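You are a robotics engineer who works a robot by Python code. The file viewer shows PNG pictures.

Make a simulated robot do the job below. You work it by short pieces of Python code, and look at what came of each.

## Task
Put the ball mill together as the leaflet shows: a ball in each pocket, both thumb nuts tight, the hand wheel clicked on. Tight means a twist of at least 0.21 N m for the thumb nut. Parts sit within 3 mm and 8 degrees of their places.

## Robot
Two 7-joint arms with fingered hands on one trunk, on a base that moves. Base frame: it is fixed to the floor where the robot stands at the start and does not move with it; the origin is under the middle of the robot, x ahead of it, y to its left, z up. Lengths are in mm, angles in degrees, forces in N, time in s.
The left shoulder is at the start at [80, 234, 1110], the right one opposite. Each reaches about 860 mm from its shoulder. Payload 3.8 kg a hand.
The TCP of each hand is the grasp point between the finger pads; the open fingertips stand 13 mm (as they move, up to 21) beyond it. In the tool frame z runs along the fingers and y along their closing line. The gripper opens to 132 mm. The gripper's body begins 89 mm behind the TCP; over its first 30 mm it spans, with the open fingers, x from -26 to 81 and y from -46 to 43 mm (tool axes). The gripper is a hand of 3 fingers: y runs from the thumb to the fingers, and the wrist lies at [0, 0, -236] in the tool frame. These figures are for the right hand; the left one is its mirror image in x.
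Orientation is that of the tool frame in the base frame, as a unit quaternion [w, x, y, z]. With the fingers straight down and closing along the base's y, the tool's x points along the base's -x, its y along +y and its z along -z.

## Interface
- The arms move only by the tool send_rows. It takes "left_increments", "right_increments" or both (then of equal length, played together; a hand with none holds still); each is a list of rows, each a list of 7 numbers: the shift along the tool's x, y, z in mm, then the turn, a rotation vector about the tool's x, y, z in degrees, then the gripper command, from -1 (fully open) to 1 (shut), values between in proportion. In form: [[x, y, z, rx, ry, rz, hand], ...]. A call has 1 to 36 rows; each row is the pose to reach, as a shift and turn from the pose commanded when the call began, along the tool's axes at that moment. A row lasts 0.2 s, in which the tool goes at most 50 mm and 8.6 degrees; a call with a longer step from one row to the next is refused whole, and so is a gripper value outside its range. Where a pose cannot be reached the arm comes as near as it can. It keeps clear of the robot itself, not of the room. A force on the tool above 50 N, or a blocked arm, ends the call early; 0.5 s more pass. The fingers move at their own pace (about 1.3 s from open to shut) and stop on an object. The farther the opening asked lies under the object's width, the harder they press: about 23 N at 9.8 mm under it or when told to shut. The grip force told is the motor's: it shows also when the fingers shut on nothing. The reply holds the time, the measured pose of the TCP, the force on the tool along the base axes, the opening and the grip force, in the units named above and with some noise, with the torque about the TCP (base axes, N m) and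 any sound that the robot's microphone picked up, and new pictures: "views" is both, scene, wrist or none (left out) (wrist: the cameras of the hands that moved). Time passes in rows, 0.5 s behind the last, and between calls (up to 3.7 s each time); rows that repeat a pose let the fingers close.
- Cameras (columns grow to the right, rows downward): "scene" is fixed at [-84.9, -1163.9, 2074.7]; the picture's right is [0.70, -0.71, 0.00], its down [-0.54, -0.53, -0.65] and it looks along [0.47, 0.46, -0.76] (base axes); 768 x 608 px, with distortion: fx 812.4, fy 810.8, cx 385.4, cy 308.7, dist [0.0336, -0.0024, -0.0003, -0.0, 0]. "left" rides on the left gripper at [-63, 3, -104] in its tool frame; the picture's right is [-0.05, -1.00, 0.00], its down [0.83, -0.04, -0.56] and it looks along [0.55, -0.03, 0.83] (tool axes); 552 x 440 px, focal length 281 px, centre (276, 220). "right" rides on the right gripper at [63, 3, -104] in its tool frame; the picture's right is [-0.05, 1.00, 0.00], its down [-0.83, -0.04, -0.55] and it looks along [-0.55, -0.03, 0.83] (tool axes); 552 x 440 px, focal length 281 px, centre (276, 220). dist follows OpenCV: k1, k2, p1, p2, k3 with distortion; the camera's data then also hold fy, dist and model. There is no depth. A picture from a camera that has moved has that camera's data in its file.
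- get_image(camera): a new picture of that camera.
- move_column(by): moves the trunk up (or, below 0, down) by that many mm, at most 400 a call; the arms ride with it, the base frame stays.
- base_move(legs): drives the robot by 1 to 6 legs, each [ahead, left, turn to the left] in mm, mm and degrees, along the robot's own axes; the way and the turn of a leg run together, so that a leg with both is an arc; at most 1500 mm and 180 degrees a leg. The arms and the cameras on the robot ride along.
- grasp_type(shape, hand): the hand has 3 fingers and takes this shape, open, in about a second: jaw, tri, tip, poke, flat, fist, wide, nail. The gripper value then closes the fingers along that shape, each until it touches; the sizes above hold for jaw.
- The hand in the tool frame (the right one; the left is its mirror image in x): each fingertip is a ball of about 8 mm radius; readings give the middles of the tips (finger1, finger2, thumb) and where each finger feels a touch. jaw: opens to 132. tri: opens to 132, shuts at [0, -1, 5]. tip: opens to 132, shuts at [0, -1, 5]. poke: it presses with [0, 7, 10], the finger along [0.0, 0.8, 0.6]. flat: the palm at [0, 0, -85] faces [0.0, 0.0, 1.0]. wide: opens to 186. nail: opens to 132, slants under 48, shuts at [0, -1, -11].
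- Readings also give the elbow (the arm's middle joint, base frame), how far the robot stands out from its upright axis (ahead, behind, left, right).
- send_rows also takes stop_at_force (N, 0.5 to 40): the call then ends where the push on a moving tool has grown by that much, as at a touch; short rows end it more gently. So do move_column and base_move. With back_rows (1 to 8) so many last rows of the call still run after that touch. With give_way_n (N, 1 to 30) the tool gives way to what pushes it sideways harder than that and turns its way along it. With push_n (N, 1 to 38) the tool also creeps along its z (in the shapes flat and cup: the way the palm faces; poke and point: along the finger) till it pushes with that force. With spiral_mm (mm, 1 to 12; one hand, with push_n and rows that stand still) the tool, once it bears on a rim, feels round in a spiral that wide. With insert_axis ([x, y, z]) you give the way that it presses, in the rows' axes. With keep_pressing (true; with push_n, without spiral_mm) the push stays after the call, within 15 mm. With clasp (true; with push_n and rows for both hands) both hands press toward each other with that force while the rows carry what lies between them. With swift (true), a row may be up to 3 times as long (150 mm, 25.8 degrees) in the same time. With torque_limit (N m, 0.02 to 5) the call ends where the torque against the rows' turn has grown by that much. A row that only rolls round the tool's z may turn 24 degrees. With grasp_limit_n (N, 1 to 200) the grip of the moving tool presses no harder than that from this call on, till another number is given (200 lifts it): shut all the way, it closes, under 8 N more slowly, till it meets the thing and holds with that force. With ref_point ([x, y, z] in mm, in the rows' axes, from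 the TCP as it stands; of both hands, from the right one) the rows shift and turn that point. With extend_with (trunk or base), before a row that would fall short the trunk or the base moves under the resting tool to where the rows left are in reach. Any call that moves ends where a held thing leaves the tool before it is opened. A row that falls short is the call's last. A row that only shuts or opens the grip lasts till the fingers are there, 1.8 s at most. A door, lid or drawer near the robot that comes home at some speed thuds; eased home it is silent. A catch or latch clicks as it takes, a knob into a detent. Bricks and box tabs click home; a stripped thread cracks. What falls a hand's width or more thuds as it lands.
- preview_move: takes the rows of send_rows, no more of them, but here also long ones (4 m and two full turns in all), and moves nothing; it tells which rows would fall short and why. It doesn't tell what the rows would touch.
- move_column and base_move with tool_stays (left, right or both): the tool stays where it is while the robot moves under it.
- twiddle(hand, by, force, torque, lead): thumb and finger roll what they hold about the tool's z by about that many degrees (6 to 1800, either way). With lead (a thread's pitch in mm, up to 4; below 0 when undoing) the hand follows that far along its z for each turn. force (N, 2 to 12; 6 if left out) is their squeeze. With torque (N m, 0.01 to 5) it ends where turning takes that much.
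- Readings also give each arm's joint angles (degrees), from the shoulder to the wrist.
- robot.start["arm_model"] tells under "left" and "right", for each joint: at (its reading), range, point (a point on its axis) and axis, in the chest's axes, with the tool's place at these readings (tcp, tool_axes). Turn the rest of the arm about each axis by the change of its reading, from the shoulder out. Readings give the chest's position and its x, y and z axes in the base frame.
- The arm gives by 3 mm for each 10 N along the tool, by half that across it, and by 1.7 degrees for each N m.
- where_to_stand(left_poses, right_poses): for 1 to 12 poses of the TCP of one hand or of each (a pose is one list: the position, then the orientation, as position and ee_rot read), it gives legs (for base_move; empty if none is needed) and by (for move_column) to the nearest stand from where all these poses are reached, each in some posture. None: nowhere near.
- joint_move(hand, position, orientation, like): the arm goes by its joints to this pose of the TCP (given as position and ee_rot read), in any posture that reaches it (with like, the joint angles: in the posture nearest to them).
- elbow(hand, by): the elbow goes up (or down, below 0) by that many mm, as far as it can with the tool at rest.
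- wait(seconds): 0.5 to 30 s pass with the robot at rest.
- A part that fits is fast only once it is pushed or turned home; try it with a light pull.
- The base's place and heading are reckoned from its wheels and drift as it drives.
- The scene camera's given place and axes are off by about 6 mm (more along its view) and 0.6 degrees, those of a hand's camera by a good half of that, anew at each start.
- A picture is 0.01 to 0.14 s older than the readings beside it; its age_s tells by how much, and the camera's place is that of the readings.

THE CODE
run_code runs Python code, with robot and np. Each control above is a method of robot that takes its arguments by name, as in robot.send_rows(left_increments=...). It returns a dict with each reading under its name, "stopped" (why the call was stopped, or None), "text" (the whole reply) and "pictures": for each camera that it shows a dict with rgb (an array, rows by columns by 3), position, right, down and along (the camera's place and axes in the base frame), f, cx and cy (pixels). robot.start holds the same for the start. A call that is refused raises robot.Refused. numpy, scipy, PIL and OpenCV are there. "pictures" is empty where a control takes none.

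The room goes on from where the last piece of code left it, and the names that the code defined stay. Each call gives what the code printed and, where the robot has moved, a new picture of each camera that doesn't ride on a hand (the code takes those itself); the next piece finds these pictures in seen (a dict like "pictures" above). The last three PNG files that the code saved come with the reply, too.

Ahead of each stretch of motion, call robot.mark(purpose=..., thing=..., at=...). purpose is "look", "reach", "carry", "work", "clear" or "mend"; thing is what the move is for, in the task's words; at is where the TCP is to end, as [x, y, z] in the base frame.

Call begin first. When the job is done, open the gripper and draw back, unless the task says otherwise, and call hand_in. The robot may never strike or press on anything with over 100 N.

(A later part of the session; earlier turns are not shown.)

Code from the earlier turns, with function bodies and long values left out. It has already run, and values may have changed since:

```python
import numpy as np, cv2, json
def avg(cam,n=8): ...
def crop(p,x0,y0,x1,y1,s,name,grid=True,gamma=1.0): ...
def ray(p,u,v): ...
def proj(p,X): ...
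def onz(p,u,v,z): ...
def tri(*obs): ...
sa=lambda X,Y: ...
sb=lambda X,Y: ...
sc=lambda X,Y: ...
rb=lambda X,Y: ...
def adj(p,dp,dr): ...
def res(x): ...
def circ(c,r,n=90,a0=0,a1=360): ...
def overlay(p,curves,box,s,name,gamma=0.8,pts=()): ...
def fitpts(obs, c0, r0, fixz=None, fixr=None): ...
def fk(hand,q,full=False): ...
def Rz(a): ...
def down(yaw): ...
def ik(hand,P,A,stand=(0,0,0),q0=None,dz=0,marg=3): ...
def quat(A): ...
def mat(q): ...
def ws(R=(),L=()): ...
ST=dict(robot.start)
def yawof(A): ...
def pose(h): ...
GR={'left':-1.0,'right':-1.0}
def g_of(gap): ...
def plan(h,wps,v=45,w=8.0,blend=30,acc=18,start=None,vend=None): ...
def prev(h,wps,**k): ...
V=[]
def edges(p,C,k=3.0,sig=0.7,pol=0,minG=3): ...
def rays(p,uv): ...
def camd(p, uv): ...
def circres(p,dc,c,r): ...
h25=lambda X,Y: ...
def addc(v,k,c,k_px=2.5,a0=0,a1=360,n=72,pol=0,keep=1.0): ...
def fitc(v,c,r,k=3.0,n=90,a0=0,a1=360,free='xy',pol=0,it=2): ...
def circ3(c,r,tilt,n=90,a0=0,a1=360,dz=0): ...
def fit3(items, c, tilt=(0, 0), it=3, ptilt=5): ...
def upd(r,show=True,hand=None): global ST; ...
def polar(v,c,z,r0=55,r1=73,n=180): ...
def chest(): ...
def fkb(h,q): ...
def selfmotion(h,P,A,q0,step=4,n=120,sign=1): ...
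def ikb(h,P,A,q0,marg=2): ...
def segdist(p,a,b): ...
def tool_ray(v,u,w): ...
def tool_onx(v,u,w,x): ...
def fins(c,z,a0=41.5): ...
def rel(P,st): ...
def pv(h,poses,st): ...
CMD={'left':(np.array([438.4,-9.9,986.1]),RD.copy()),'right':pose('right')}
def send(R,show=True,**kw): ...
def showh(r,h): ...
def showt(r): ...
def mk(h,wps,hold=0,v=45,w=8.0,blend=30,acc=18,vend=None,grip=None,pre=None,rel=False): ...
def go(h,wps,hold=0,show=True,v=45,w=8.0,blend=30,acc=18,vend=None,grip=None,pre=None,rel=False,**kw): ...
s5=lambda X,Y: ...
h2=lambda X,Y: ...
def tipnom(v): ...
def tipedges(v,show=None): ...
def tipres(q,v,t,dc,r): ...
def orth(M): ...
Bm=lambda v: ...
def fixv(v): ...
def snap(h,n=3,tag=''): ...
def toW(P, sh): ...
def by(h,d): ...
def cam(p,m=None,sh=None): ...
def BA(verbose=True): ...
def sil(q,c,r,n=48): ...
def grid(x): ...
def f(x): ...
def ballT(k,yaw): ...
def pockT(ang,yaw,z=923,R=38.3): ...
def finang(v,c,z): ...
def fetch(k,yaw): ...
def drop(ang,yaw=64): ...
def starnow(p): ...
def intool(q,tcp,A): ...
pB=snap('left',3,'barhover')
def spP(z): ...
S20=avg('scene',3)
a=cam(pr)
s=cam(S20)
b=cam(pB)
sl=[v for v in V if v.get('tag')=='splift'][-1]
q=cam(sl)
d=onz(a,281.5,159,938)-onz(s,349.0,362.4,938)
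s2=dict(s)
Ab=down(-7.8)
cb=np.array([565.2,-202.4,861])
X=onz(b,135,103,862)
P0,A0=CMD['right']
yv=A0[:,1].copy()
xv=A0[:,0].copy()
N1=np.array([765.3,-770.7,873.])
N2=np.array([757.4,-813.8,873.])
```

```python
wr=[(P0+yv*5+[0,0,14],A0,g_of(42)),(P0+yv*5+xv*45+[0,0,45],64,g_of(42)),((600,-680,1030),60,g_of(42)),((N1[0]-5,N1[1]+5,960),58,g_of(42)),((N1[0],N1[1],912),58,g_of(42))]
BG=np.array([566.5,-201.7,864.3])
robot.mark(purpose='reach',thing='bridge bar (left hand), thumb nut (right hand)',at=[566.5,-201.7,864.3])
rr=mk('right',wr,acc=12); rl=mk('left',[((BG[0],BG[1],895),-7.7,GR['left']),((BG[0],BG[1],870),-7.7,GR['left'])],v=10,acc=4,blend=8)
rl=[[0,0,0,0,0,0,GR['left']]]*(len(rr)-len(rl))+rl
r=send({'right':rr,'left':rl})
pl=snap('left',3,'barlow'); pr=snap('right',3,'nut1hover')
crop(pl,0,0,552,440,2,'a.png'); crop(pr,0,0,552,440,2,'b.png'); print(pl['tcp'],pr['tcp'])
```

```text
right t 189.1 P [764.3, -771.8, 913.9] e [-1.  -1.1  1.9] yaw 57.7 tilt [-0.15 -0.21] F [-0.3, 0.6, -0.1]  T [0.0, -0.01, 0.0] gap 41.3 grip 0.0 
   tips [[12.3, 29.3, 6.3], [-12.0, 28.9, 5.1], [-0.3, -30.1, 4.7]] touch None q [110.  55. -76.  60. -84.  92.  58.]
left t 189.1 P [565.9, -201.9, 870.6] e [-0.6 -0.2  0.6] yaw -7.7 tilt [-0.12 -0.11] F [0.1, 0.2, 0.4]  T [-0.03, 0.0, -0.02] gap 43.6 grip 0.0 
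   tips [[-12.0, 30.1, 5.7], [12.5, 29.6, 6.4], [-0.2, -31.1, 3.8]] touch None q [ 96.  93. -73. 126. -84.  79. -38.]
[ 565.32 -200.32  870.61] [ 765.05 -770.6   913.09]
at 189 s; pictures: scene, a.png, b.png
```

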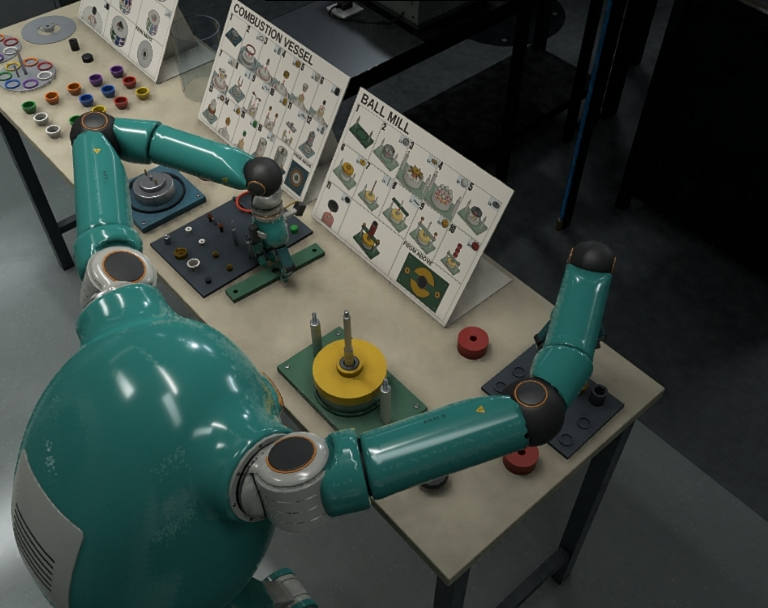

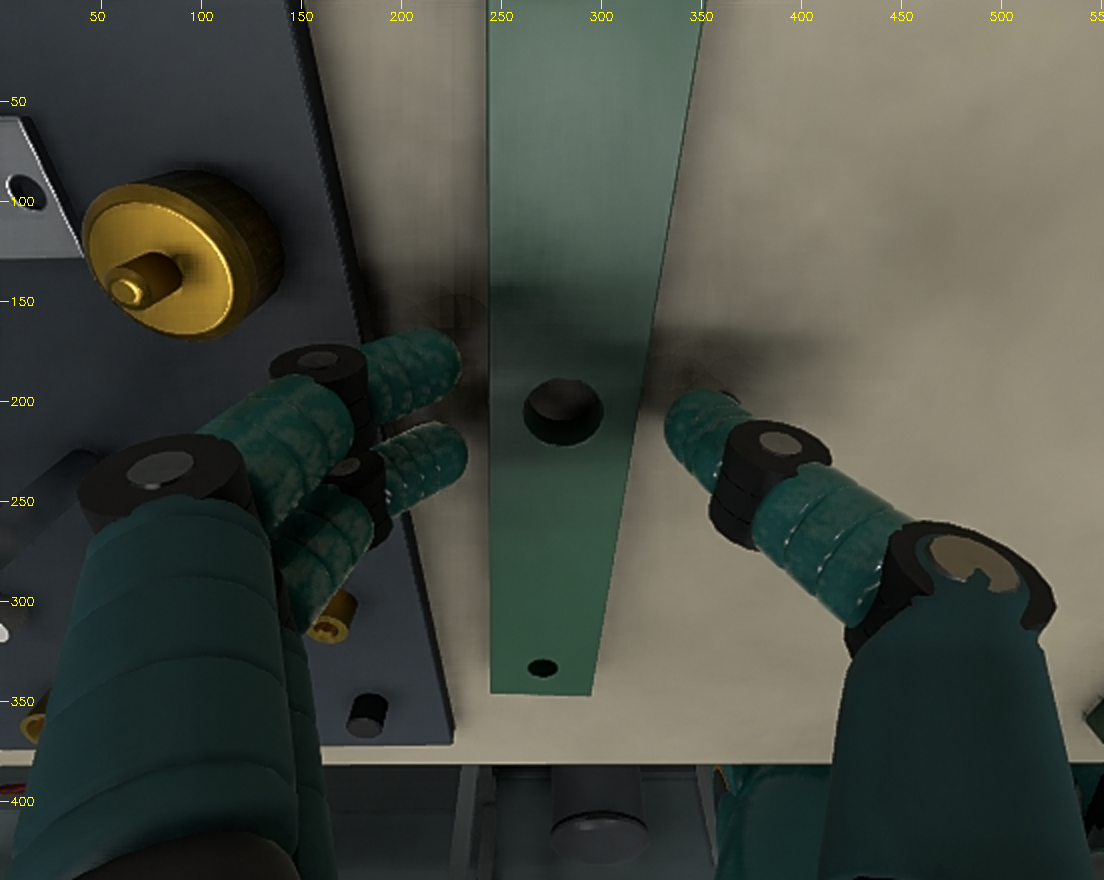

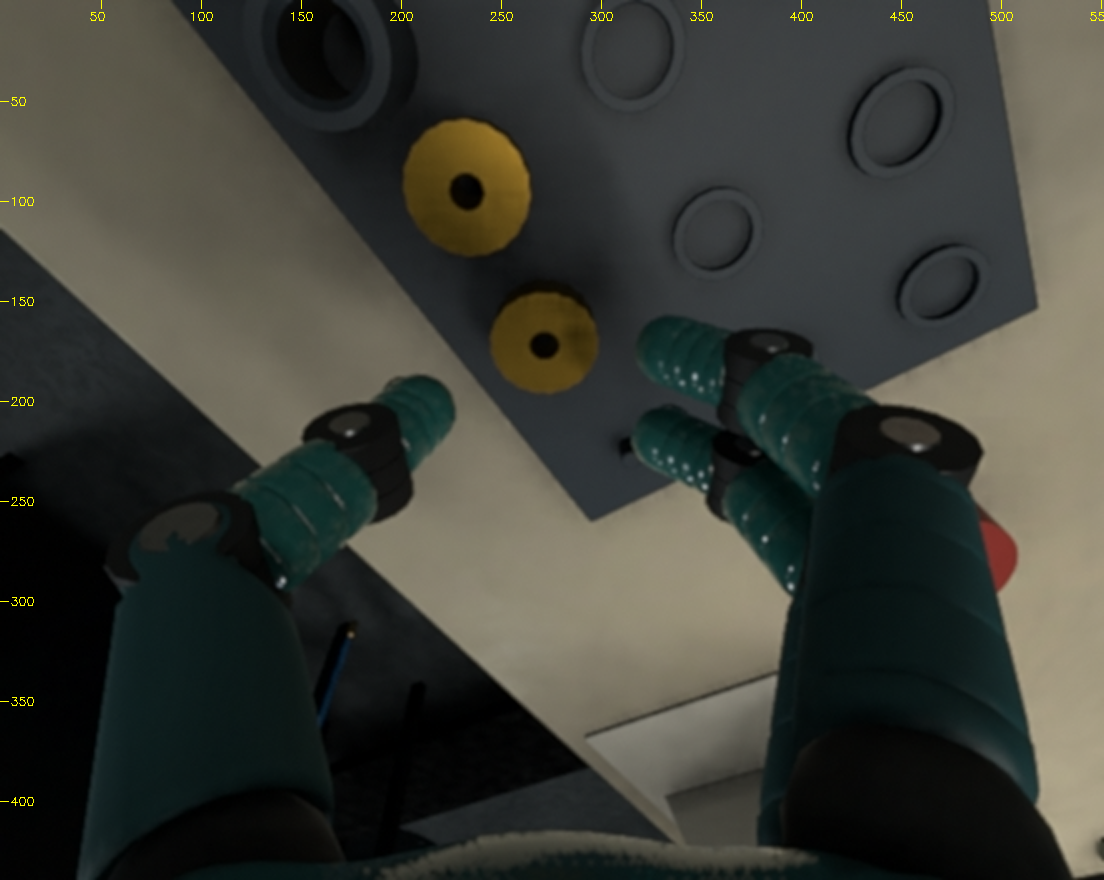

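```python
def barfit(v,z0):
    q=cam(v)
    c,rr,n=fitc(v,v['tcp']+[0,0,z0],9.0,k=8,free='xyz'); c,rr,n=fitc(v,c,9.0,free='xyz')
    return c,n
b=cam(pl)
c,rr,n=fitc(pl,onz(b,281.7,205.5,861),9,free='xyr'); e=onz(b,271.3,333.7,861); print(c,rr,n,e,np.linalg.norm(c-e),pl['A'].T@(c-pl['tcp']),pl['A'].T@(e-pl['tcp']))
print(fitc(pl,onz(b,281.7,205.5,861)-[0,0,10],9,free='xyz',a0=120,a1=220))
d=c-pl['tcp']; d[2]=0
P=CMD['left'][0]+np.clip(d,-1.5,1.5)
robot.mark(purpose='reach',thing='bridge bar',at=[float(P[0]),float(P[1]),864.0])
r=go('left',[((P[0],P[1],867),-7.7,GR['left']),((P[0],P[1],860),-7.7,GR['left'])],v=2.5,acc=2,blend=2,stop_at_force=3)
```

```text
[ 564.97 -200.29  861.  ] 8.95 87 [ 471.29 -187.4   861.  ] 94.5591957082578 [ 0.34 -0.    9.61] [94.89  0.45  9.76]
(array([ 554.6 , -199.41,  832.53]), 9.0, 74)
left t 190.6 P [566.9, -203.5, 864.9] e [0. 0. 0.] yaw -7.7 tilt [-0.12 -0.11] F [-0.5, 1.3, -0.2]  T [0.0, 0.0, 0.02] gap 44.2 grip 0.1 
   tips [[-12.0, 30.1, 5.7], [12.8, 29.0, 4.5], [-0.2, -31.1, 3.8]] touch None q [ 95.  93. -74. 126. -85.  79. -38.]
   TEXT: ["stopped in row 5 (left hand): the force on the tool changed by as much as was asked; the commanded pose now lies on the row's line, as far along as the tool got"]
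at 191 s; pictures: scene
```

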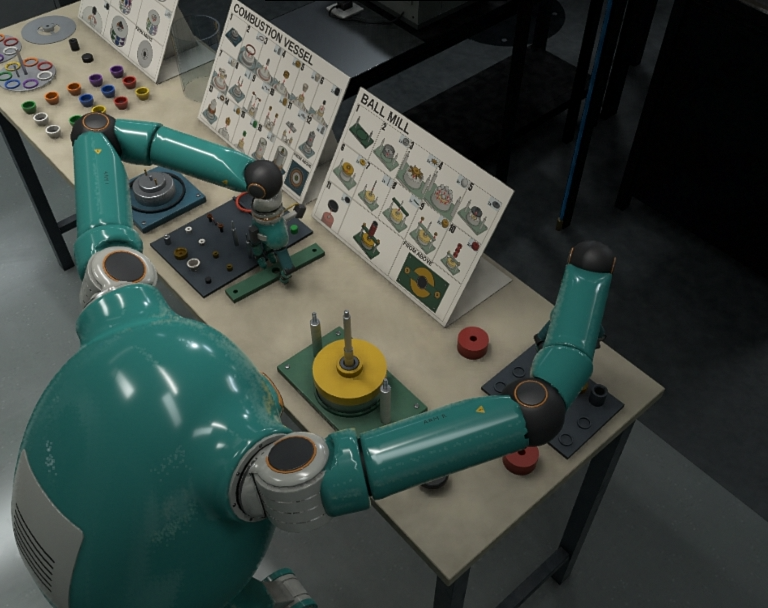

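```python
rows=[[0,0,1.0,0,0,0,GR['left']],[0,0,1.0,0,0,0,1.0],[0,0,1.0,0,0,0,1.0]]
r=send({'left':rows})
pl=snap('left',3,'bargrip'); crop(pl,150,100,400,380,3,'a.png'); print(pl['tcp'])
b=cam(pl); c,rr,n=fitc(pl,pl['tcp']+[0,0,-3],9,k=5,free='xyz'); print(c,n,pl['A'].T@(c-pl['tcp']))
```

```text
left t 192.0 P [566.7, -204.2, 863.4] e [-0.2 -0.7 -0.5] yaw -7.7 tilt [-0.11  0.01] F [0.1, 0.4, 0.1] [0.05, 0.44, 0.74] T [0.08, -0.01, 0.01] gap 31.1 grip 22.9 
   tips [[-11.5, 22.9, 5.8], [11.8, 22.6, 5.0], [0.0, -22.2, 3.1]] touch [[-12.0, 17.7, 6.3], [10.9, 17.7, 5.6], [-0.6, -15.5, 3.3]] q [ 95.  93. -74. 126. -85.  79. -38.]
[ 564.93 -201.04  863.67]
[ 564.64 -200.57  860.48] 87 [0.34 0.43 3.18]
at 192 s; pictures: scene, a.png
```

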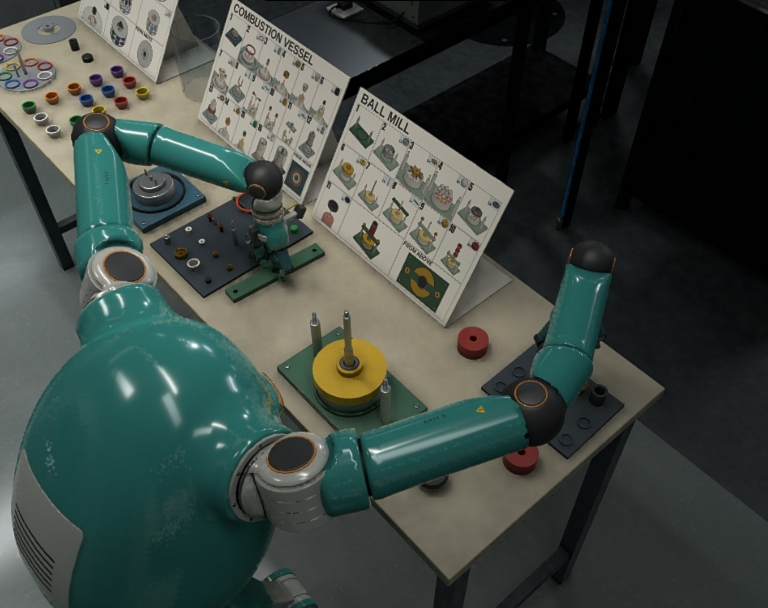

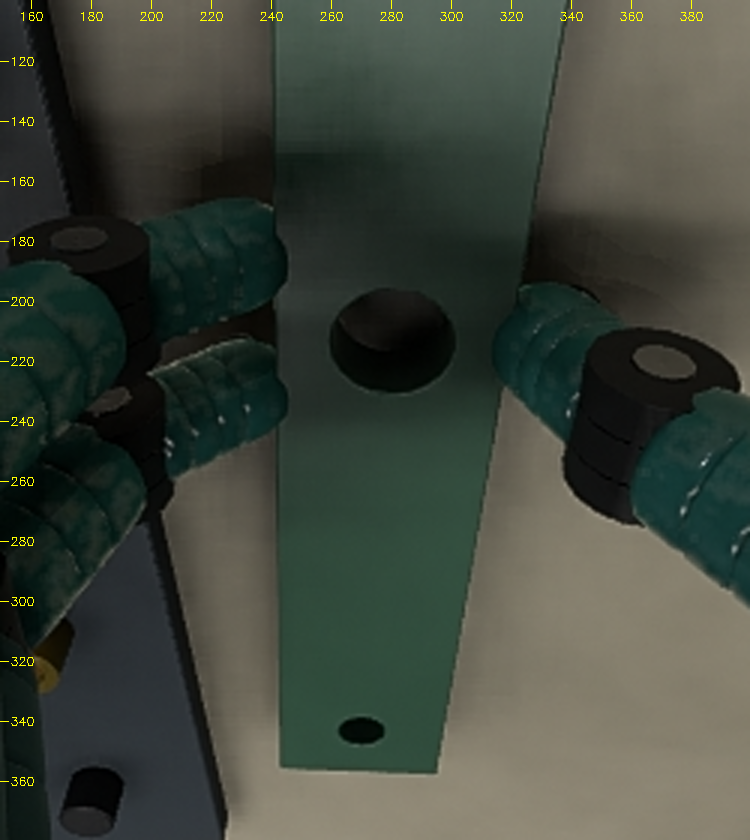

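```python
def barin(v):
    A=v['A']; q=cam(v)
    c,rr,n=fitc(v,v['tcp']+A@[0.3,0.4,3.2],9,k=5,free='xyz')
    e,rr,n2=fitc(v,c+A@[95,0.3,0],4.7,k=5,free='xyz')
    return (A.T@(c-v['tcp'])).round(2),(A.T@(e-v['tcp'])).round(2),n,n2,proj(q,c),proj(q,e)
print(barin(pl))
robot.mark(purpose='carry',thing='bridge bar',at=[470,-521.5,1115])
r=go('left',[(by('left',[0,0,20]),None,1.0)],v=6,acc=2,hold=2)
pl=snap('left',3,'barlift'); print(barin(pl)); crop(pl,150,100,400,380,3,'a.png')
```

```text
(array([0.34, 0.43, 3.18]), array([95.72,  0.78,  3.33]), 87, 90, array([280.78, 214.27]), array([270.54, 343.73]))
left t 193.5 P [566.6, -201.1, 884.3] e [-0.3  2.4  0.4] yaw -7.6 tilt [-0.12 -0.11] F [-0.1, -0.6, -1.7] [0.13, -0.19, -2.34] T [0.01, 0.0, 0.01] gap 30.6 grip 22.7 
   tips [[-11.5, 22.9, 5.8], [11.8, 22.6, 5.0], [0.0, -22.2, 3.1]] touch [[-11.1, 18.1, 4.8], [11.8, 18.0, 4.5], [-0.1, -16.3, 2.9]] q [ 97.  94. -72. 126. -83.  81. -38.]
(array([-0.04,  0.39,  2.75]), array([96.08,  0.72,  3.74]), 77, 90, array([280.94, 214.06]), array([270.62, 343.46]))
at 194 s; pictures: scene, a.png
```

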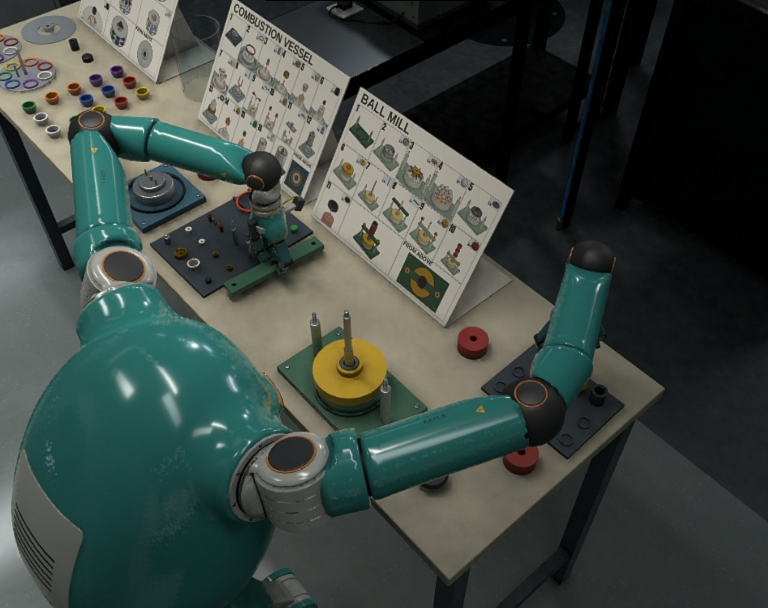

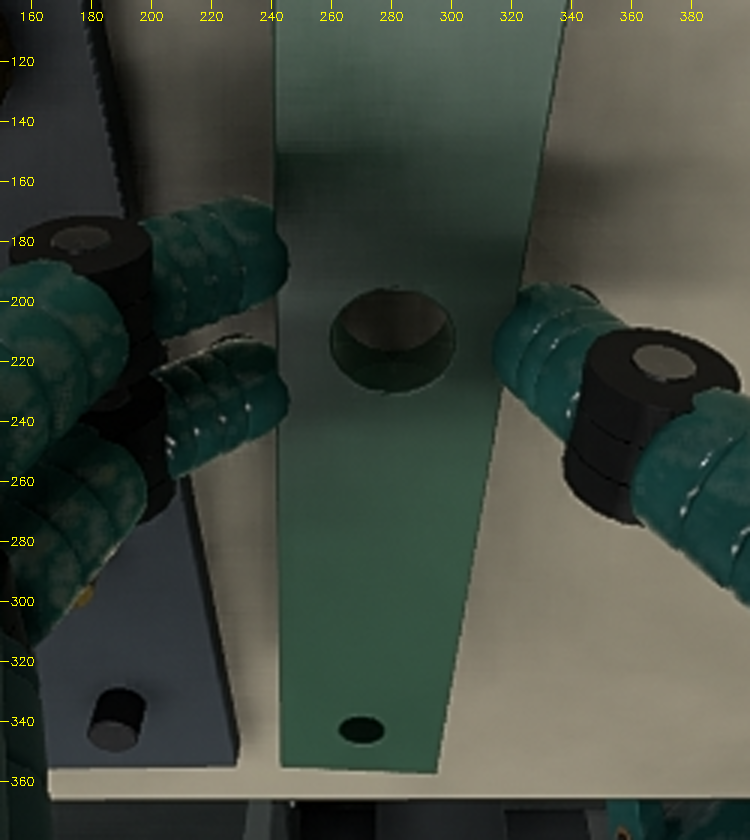

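```python
wl=[((564,-205,990),-15,1.0),((525,-350,1105),-62,1.0),((469.5,-521.5,1112),-94.1,1.0),((469.5,-521.5,1100),-94.1,1.0)]
prev('left',wl,v=35,acc=8,blend=60,w=7)
prev('left',wl+[((469.5,-521.5,988),-94.1,1.0)],v=35,acc=8,blend=60,w=7)
```

```text
20 rows: every row is in reach
left fingertips at the last pose, as now bent (base frame): [[490.0, -537.0, 1094.0], [492.0, -513.0, 1094.0], [446.0, -521.0, 1096.0]]
23 rows: every row is in reach
left fingertips at the last pose, as now bent (base frame): [[490.0, -537.0, 982.0], [492.0, -513.0, 982.0], [446.0, -521.0, 984.0]]
at 194 s; pictures: scene
```

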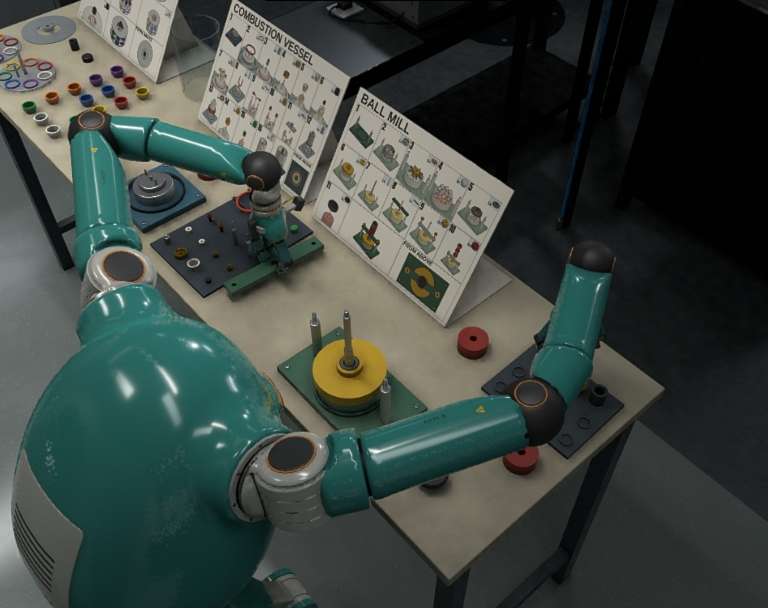

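```python
r=go('left',wl,v=35,acc=8,blend=60,w=7)
pl=snap('left',3,'barover'); print(barin(pl),pl['tcp']); crop(pl,0,0,552,440,2,'a.png')
S21=avg('scene',4); crop(S21,290,270,420,420,7,'b.png',gamma=0.8)
```

```text
left t 197.8 P [467.6, -520.5, 1100.8] e [-1.9  1.   0.8] yaw -94.3 tilt [0.17 0.16] F [-0.1, 0.3, -2.5]  T [-0.01, -0.01, 0.0] gap 30.5 grip 23.6 
   tips [[-11.5, 22.9, 5.8], [11.8, 22.6, 5.0], [0.0, -22.2, 3.1]] touch [[-10.5, 18.1, 5.3], [11.6, 17.2, 5.0], [-0.2, -16.4, 3.0]] q [137.  40. -63. 105. -59. 101. -79.]
(array([1.06, 0.11, 4.64]), array([96.74,  0.76,  4.18]), 73, 90, array([281.33, 213.93]), array([270.51, 343.44])) [ 467.68 -520.13 1099.04]
at 198 s; pictures: scene, a.png, b.png
```

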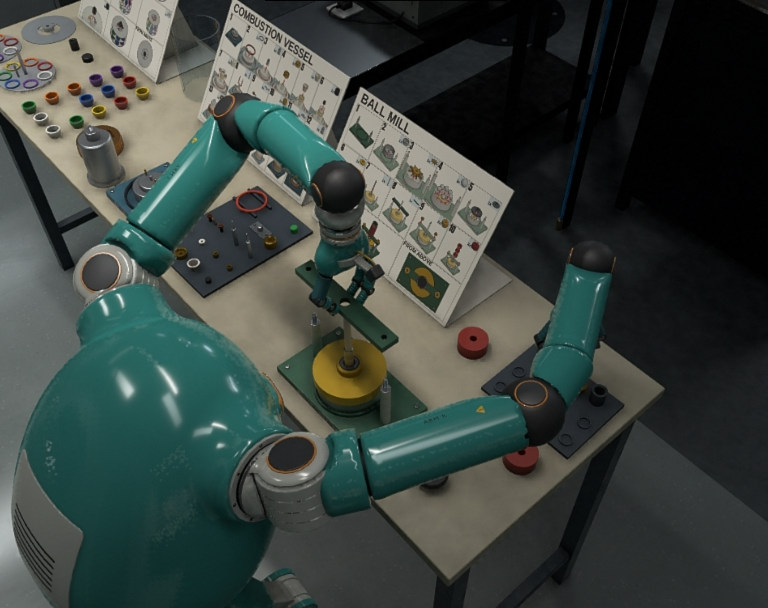

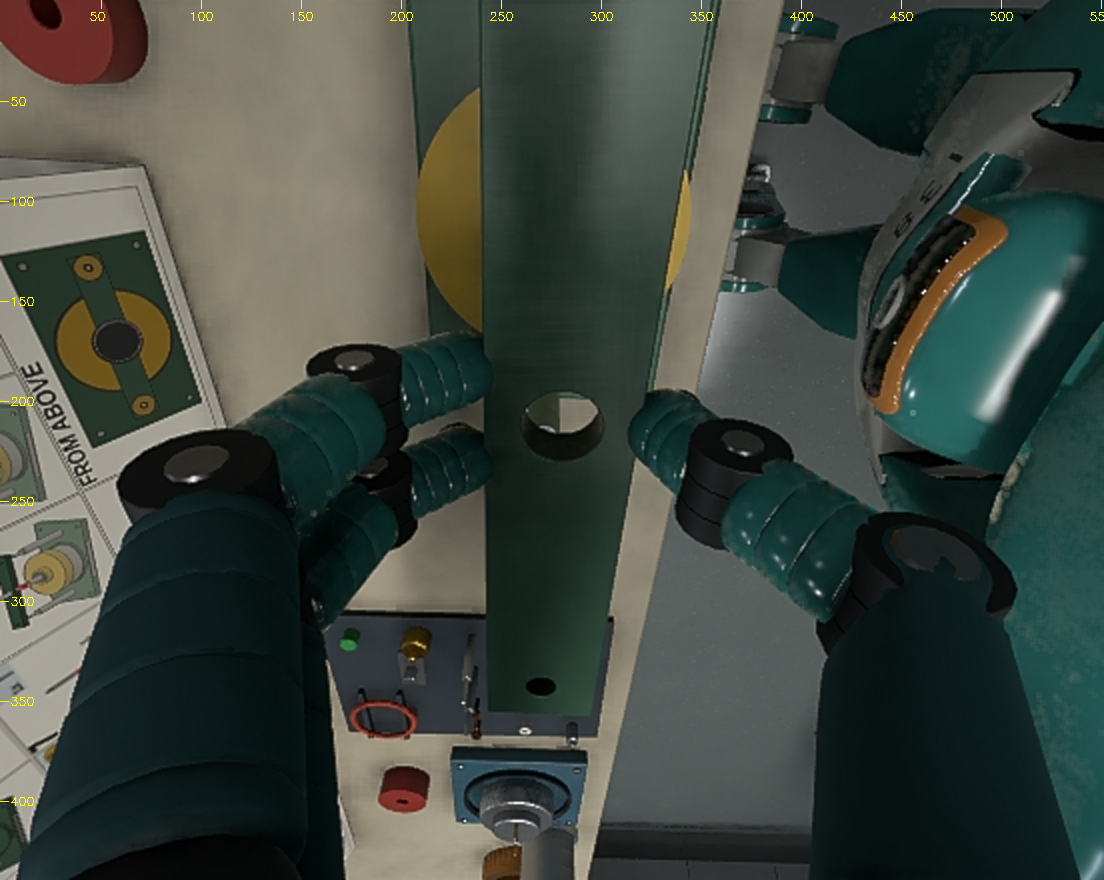

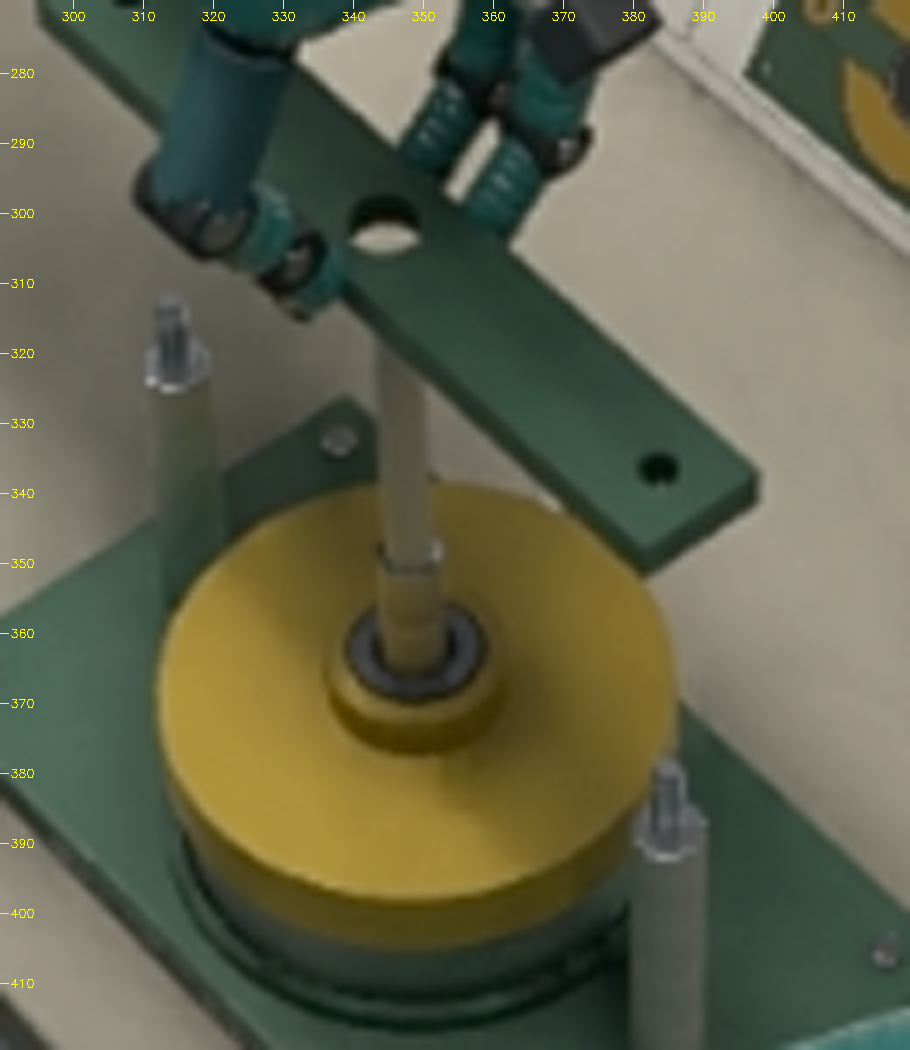

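```python
def lidfit(v,c0=(470,-521.5,923.5),arcs=((-45,35),(160,200)),free='xyz'):
    y,f=fit3([(v,64.7,0,a0,a1,3) for a0,a1 in arcs],np.array(c0,float),ptilt=0.01)
    return y[:3],f
b=cam(pl)
y,f=lidfit(pl,arcs=((-55,50),(152,200))); print('lid',y,f,y-pl['tcp'])
overlay(b,[circ(y,64.7,120)],(190,0,370,240),5,'a.png')
E1,E2=onz(b,204.3,3,866),onz(b,213.8,150,866); print('plate edge',E1,E2,np.degrees(np.arctan2(*(E2-E1)[[1,0]])))
A=pl['A']; bc=pl['tcp']+A@[0.4,0.35,3.3]; be=pl['tcp']+A@[95.4,0.72,3.4]; print('bar',bc,be,np.degrees(np.arctan2(*(be-bc)[[1,0]])))
s=cam(S21)
print('scene: barC',onz(s,344.6,301.8,bc[2]),'barR',onz(s,383.7,336.7,bc[2]),'studR',onz(s,384.9,379.8,984.5),'studL',onz(s,313.7,313.3,984.5),'lid',fitc(S21,(470,-518,923.5),64.7,free='xy'),'top',onz(s,345,311.5,1075.6))
for tg in ('lidwait','lidover','liddown'):
    v=[w for w in V if w.get('tag')==tg][-1]; print(tg,v['tcp'],yawof(v['A']))
v=[w for w in V if w.get('tag')=='liddown'][-1]; crop(v,0,0,552,440,2,'b.png')
```

```text
lid [ 470.35 -520.88  921.14] 0.9712230215827338 [   2.67   -0.75 -177.89]
plate edge [ 536.77 -610.18  866.  ] [ 548.16 -468.04  866.  ] 85.4159890460498
bar [ 468.07 -519.76 1095.74] [ 475.43 -425.04 1095.71] 85.55976699054759
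scene: barC [ 470.04 -514.5  1095.74] barR [ 463.48 -609.13 1095.74] studR [ 463.51 -611.74  984.5 ] studL [ 476.98 -422.04  984.5 ] lid (array([ 469.26, -518.62,  923.5 ]), 64.7, 77) top [ 467.75 -516.77 1075.6 ]
lidwait [ 512.54 -266.7  1031.86] -33.696890101945925
lidover [ 470.9  -521.76  964.66] -49.90745879353649
liddown [ 468.49 -521.7   937.28] -49.82619614848675
at 198 s; pictures: a.png, b.png
```

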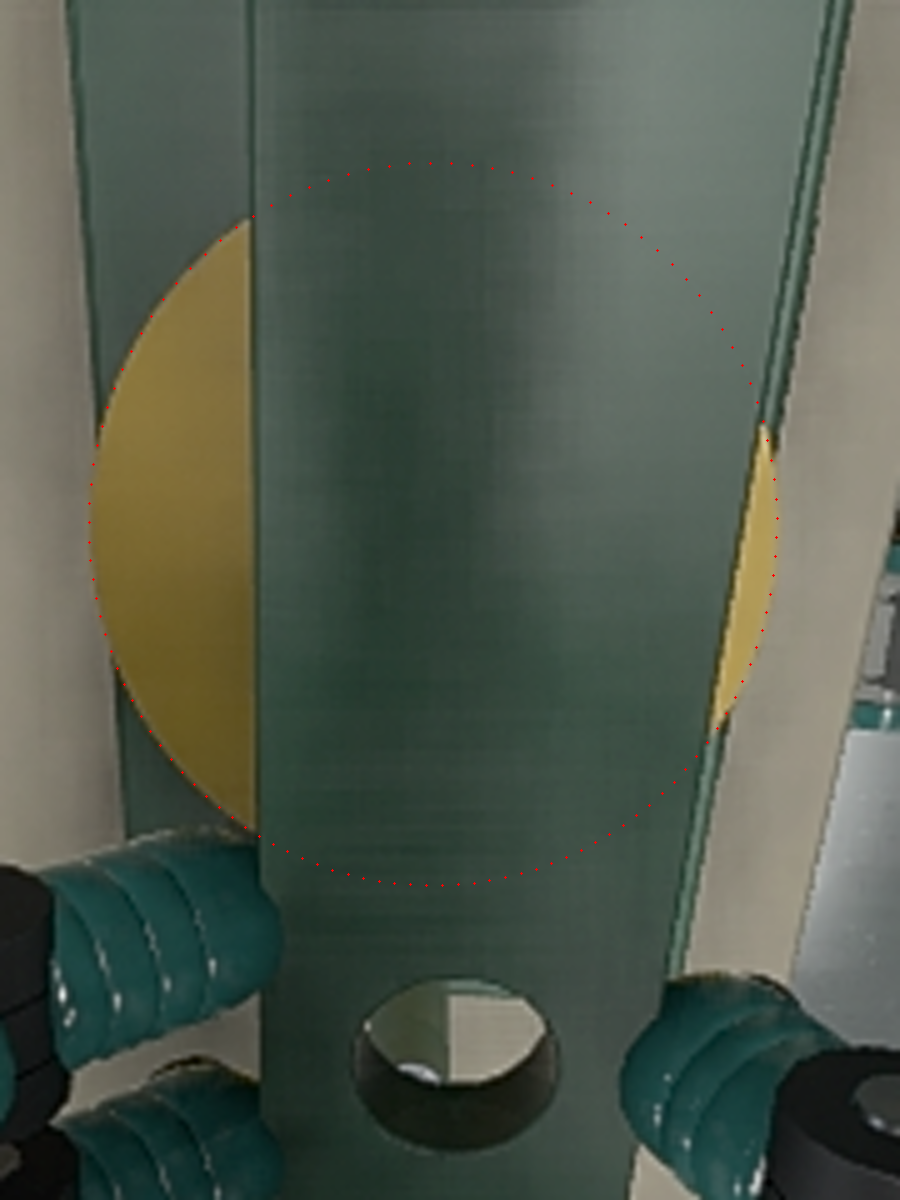

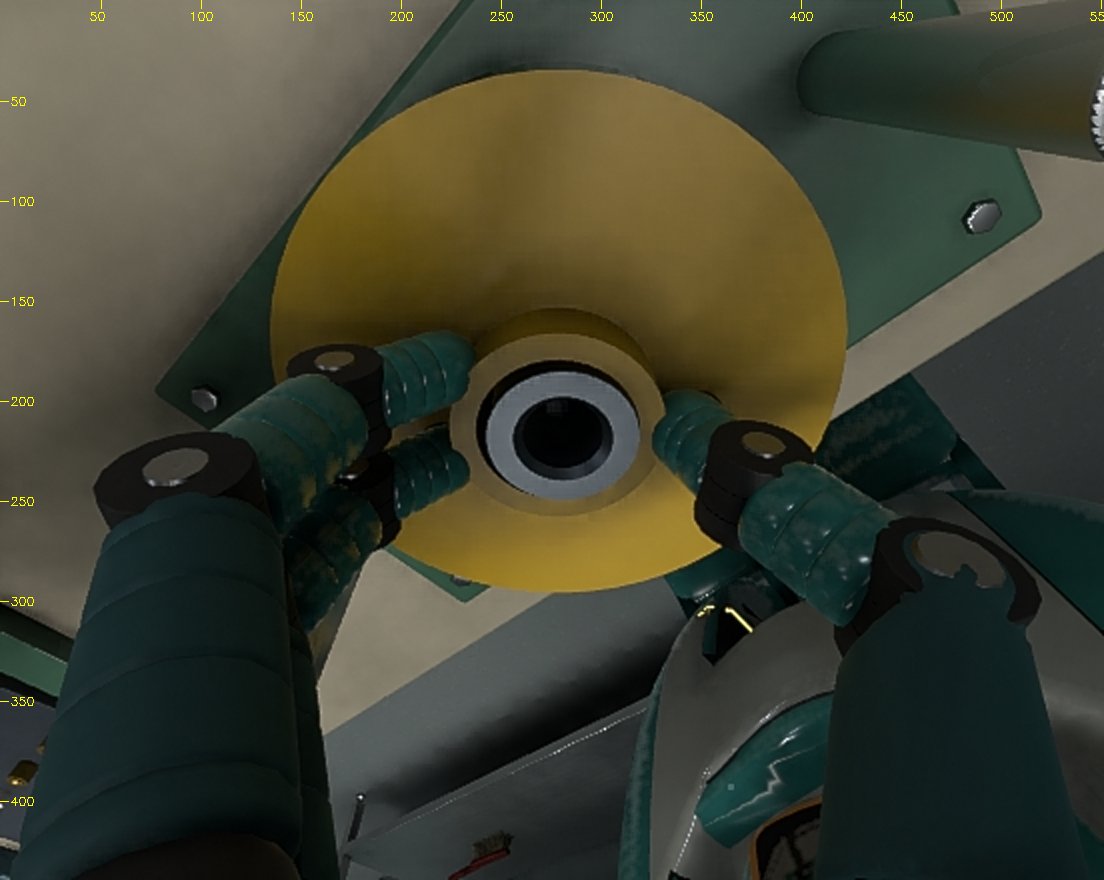

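```python
P=by('left',[1.5,-1.1,0]); yb=-94.2
robot.mark(purpose='carry',thing='bridge bar',at=[float(P[0]),float(P[1]),990])
r=go('left',[((P[0],P[1],1094),yb,1.0),((P[0],P[1],1004),yb,1.0)],v=8,acc=3,blend=3,stop_at_force=3)
pl=snap('left',3,'barlow2'); print(barin(pl),pl['tcp']); crop(pl,0,0,552,440,2,'a.png')
S22=avg('scene',4); crop(S22,290,285,420,420,7,'b.png',gamma=0.8)
```

```text
left t 202.2 P [470.0, -521.5, 1002.7] e [-1.   1.1 -1.3] yaw -94.1 tilt [0.01 0.16] F [-0.8, 0.1, -3.3]  T [-0.02, 0.02, 0.0] gap 30.6 grip 23.1 
   tips [[-11.5, 22.9, 5.8], [11.8, 22.6, 5.0], [0.0, -22.2, 3.1]] touch [[-11.8, 17.9, 5.0], [12.2, 17.9, 5.1], [0.4, -16.0, 2.6]] q [129.  40. -69. 114. -69.  92. -75.]
(array([0.24, 0.11, 3.17]), array([ 65.93,   0.61, -15.65]), 59, 59, array([281.54, 214.12]), array([272.76, 343.6 ])) [ 469.09 -522.36 1002.47]
at 202 s; pictures: scene, a.png, b.png
```

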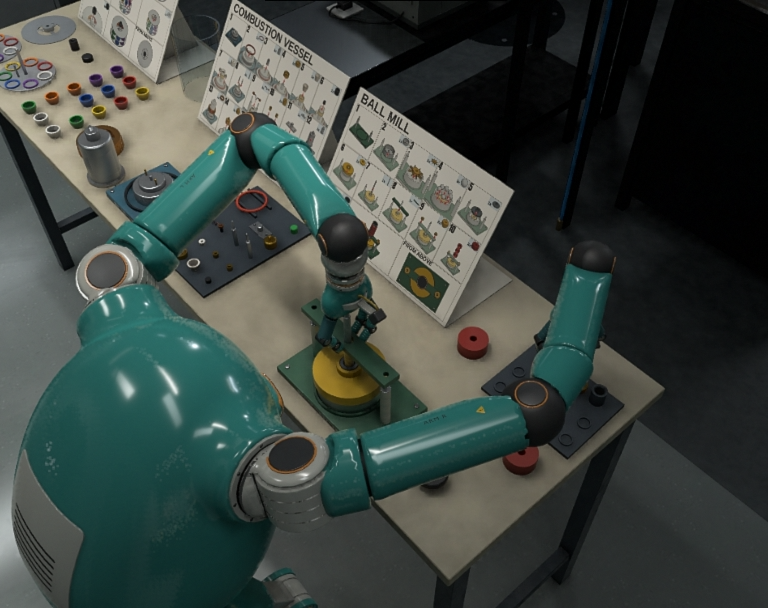

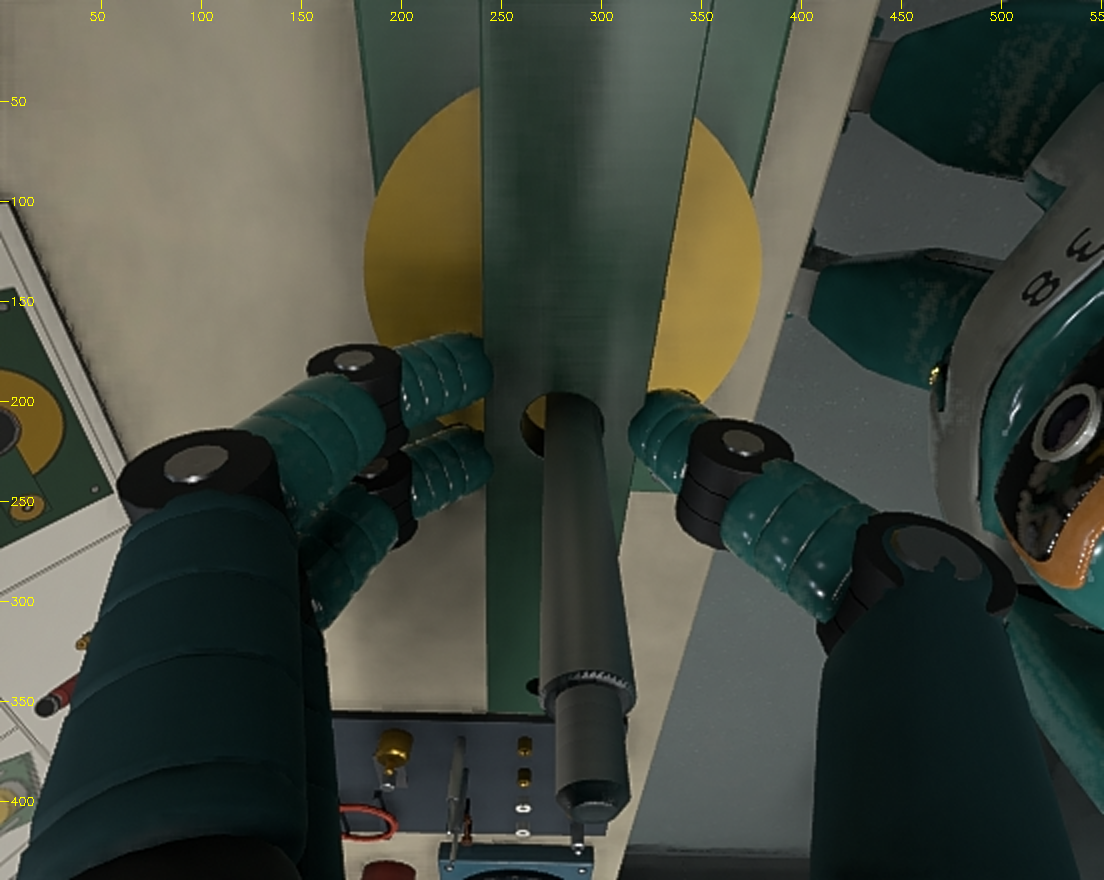

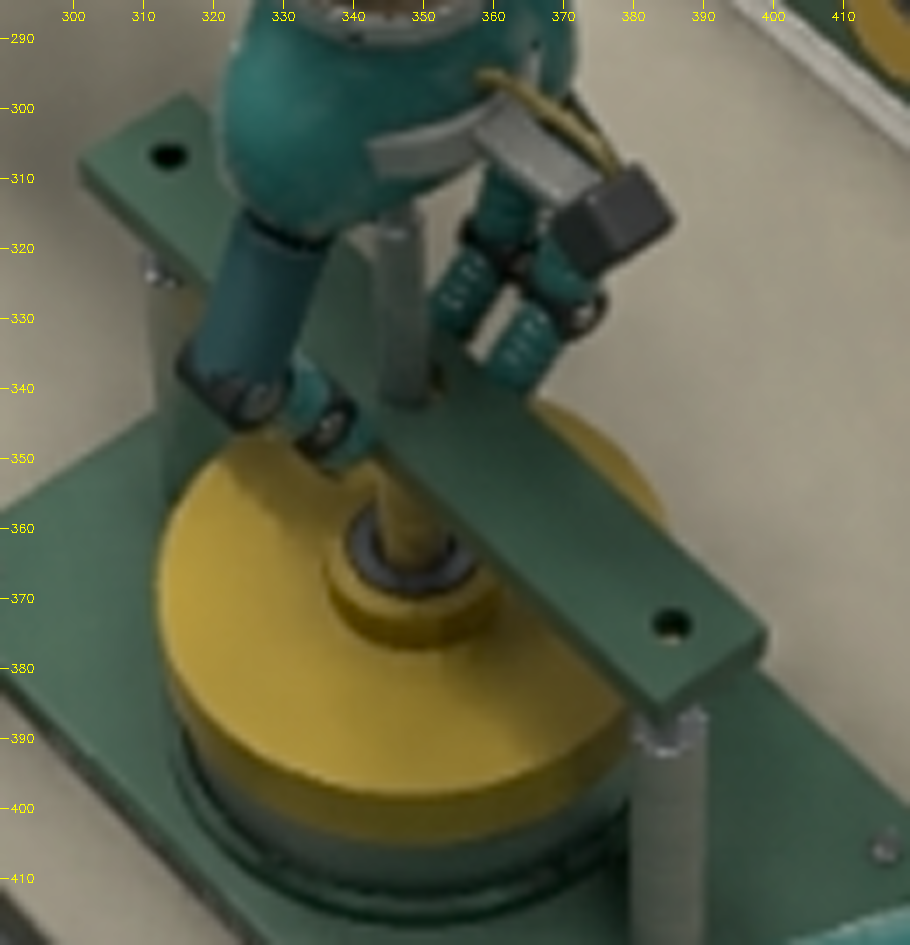

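```python
b=cam(pl); A=pl['A']
y,f=lidfit(pl,arcs=((-60,15),(140,225))); print('lid',y,f,'tool',A.T@(y-pl['tcp']))
def edge_line(v,P1,P2,k=3,n=30):
    q=cam(v); C=np.linspace(P1,P2,n); e=edges(q,C,k); return np.array([onz(q,*p,P1[2]) for p in e])
for nm,p1,p2 in (('plate+x',(178.3,5),(187,90)),('plate-x',(396.5,5),(377,90))):
    E=edge_line(pl,onz(b,*p1,866),onz(b,*p2,866)); T=(E-pl['tcp'])@A; pf=np.polyfit(T[:,0],T[:,1],1); print(nm,'slope deg',np.degrees(pf[0]),'y at 0',pf[1],len(E))
for nm,p1,p2 in (('bar+x',(240.7,5),(241.7,160)),('bar-x',(355.3,5),(327,180))):
    z=pl['tcp'][2]-3.3
    E=edge_line(pl,onz(b,*p1,z),onz(b,*p2,z)); T=(E-pl['tcp'])@A; pf=np.polyfit(T[:,0],T[:,1],1); print(nm,'slope deg',np.degrees(pf[0]),'y at 0',pf[1],len(E))
s=cam(S22)
for z in (998,1000,1002): print(z,'holeL',onz(s,313.6,306.8,z),'holeR',onz(s,385.6,373.6,z))
s=cam(S21)
for z in (984.5,): print('studL',onz(s,313.7,313.3,z),'studR',onz(s,384.9,379.8,z))
print('shoulders',onz(s,314.9,321.9,959.5),onz(s,385.2,388.3,959.5))
overlay(b,[circ(y,64.7,120)],(160,0,410,260),4,'a.png')
crop(S21,300,305,330,335,20,'b.png'); crop(S21,370,370,400,400,20,'c.png')
```

```text
lid [ 468.38 -522.05  921.74] 0.9784172661870504 tool [ 0.17 -0.78 80.74]
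plate+x slope deg 0.042433250730746434 y at 0 72.83546318500939 30
plate-x slope deg -0.5111541025945134 y at 0 -75.01148685947079 30
bar+x slope deg 0.4555705420417536 y at 0 17.38382855409266 30
bar-x slope deg -0.16889644061444306 y at 0 -16.95401321314947 30
998 holeL [ 479.8  -419.96  998.  ] holeR [ 466.26 -610.61  998.  ]
1000 holeL [ 478.75 -421.34 1000.  ] holeR [ 465.23 -611.63 1000.  ]
1002 holeL [ 477.69 -422.72 1002.  ] holeR [ 464.19 -612.65 1002.  ]
studL [ 476.98 -422.04  984.5 ] studR [ 463.51 -611.74  984.5 ]
shoulders [ 478.03 -421.57  959.5 ] [ 464.23 -611.73  959.5 ]
at 202 s; pictures: a.png, b.png, c.png
```

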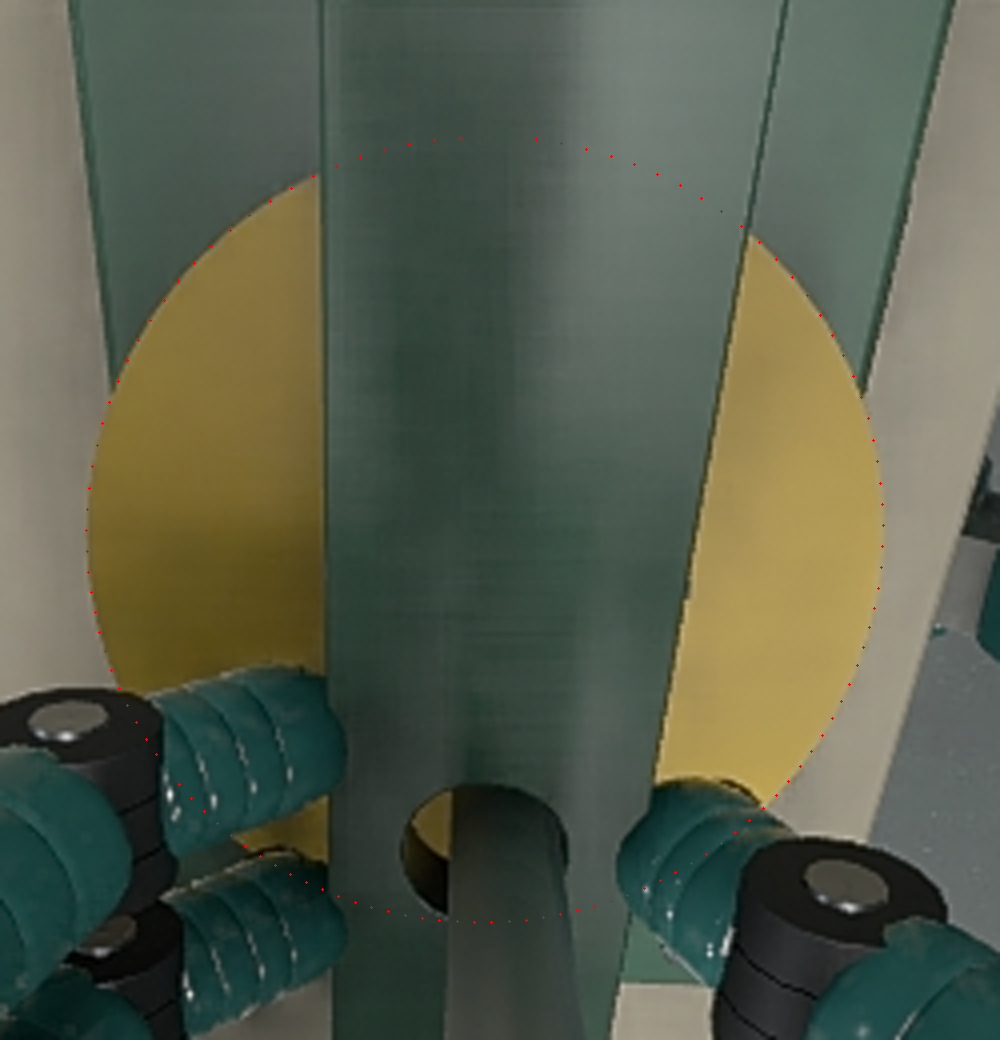

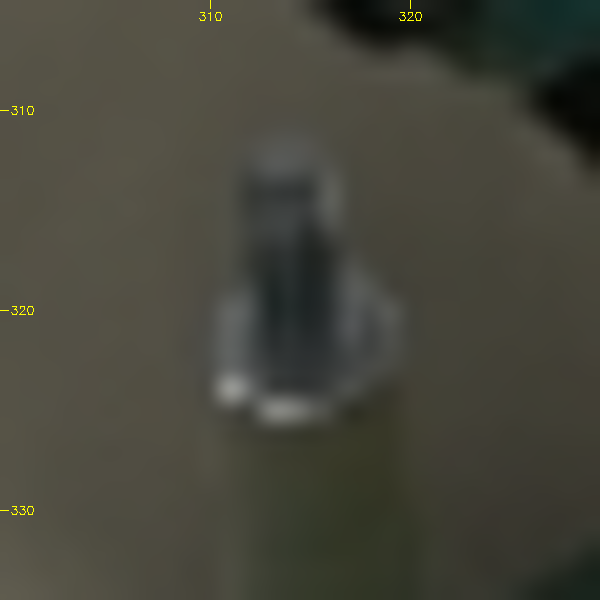

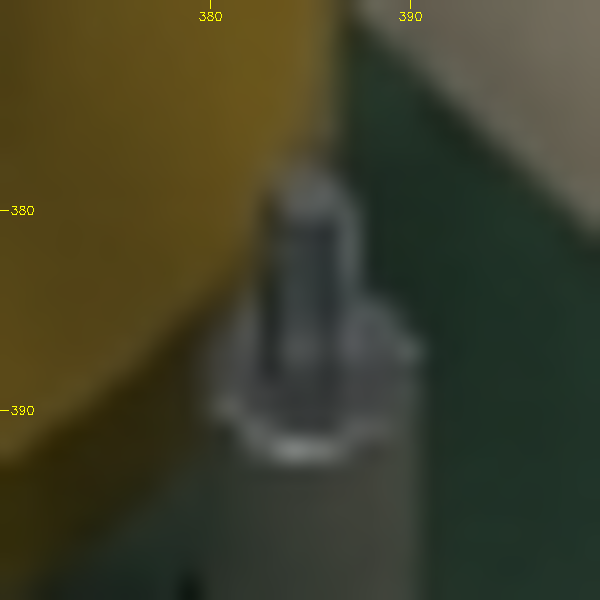

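```python
P=by('left',[-1.3,0.0,0]); yb=-94.05
r=go('left',[((P[0],P[1],1002),yb,1.0),((P[0],P[1],980),yb,1.0)],v=3,acc=2,blend=1,stop_at_force=3)
pl=snap('left',3,'bardown'); print(pl['tcp']); crop(pl,0,0,552,440,2,'a.png')
S23=avg('scene',4); crop(S23,290,285,420,420,7,'b.png',gamma=0.8)
```

```text
left t 204.5 P [469.2, -521.3, 985.8] e [0. 0. 0.] yaw -94.1 tilt [0.17 0.16] F [0.8, 0.1, -0.5]  T [0.0, 0.01, 0.02] gap 30.6 grip 23.0 
   tips [[-11.5, 22.9, 5.8], [11.8, 22.6, 5.0], [0.0, -22.2, 3.1]] touch [[-11.1, 18.2, 5.6], [12.4, 18.0, 4.8], [-0.4, -15.5, 3.1]] q [128.  39. -70. 116. -71.  91. -74.]
   TEXT: ["stopped in row 9 (left hand): the force on the tool changed by as much as was asked; the commanded pose now lies on the row's line, as far along as the tool got"]
[ 468.39 -522.11  985.09]
at 204 s; pictures: scene, a.png, b.png
```

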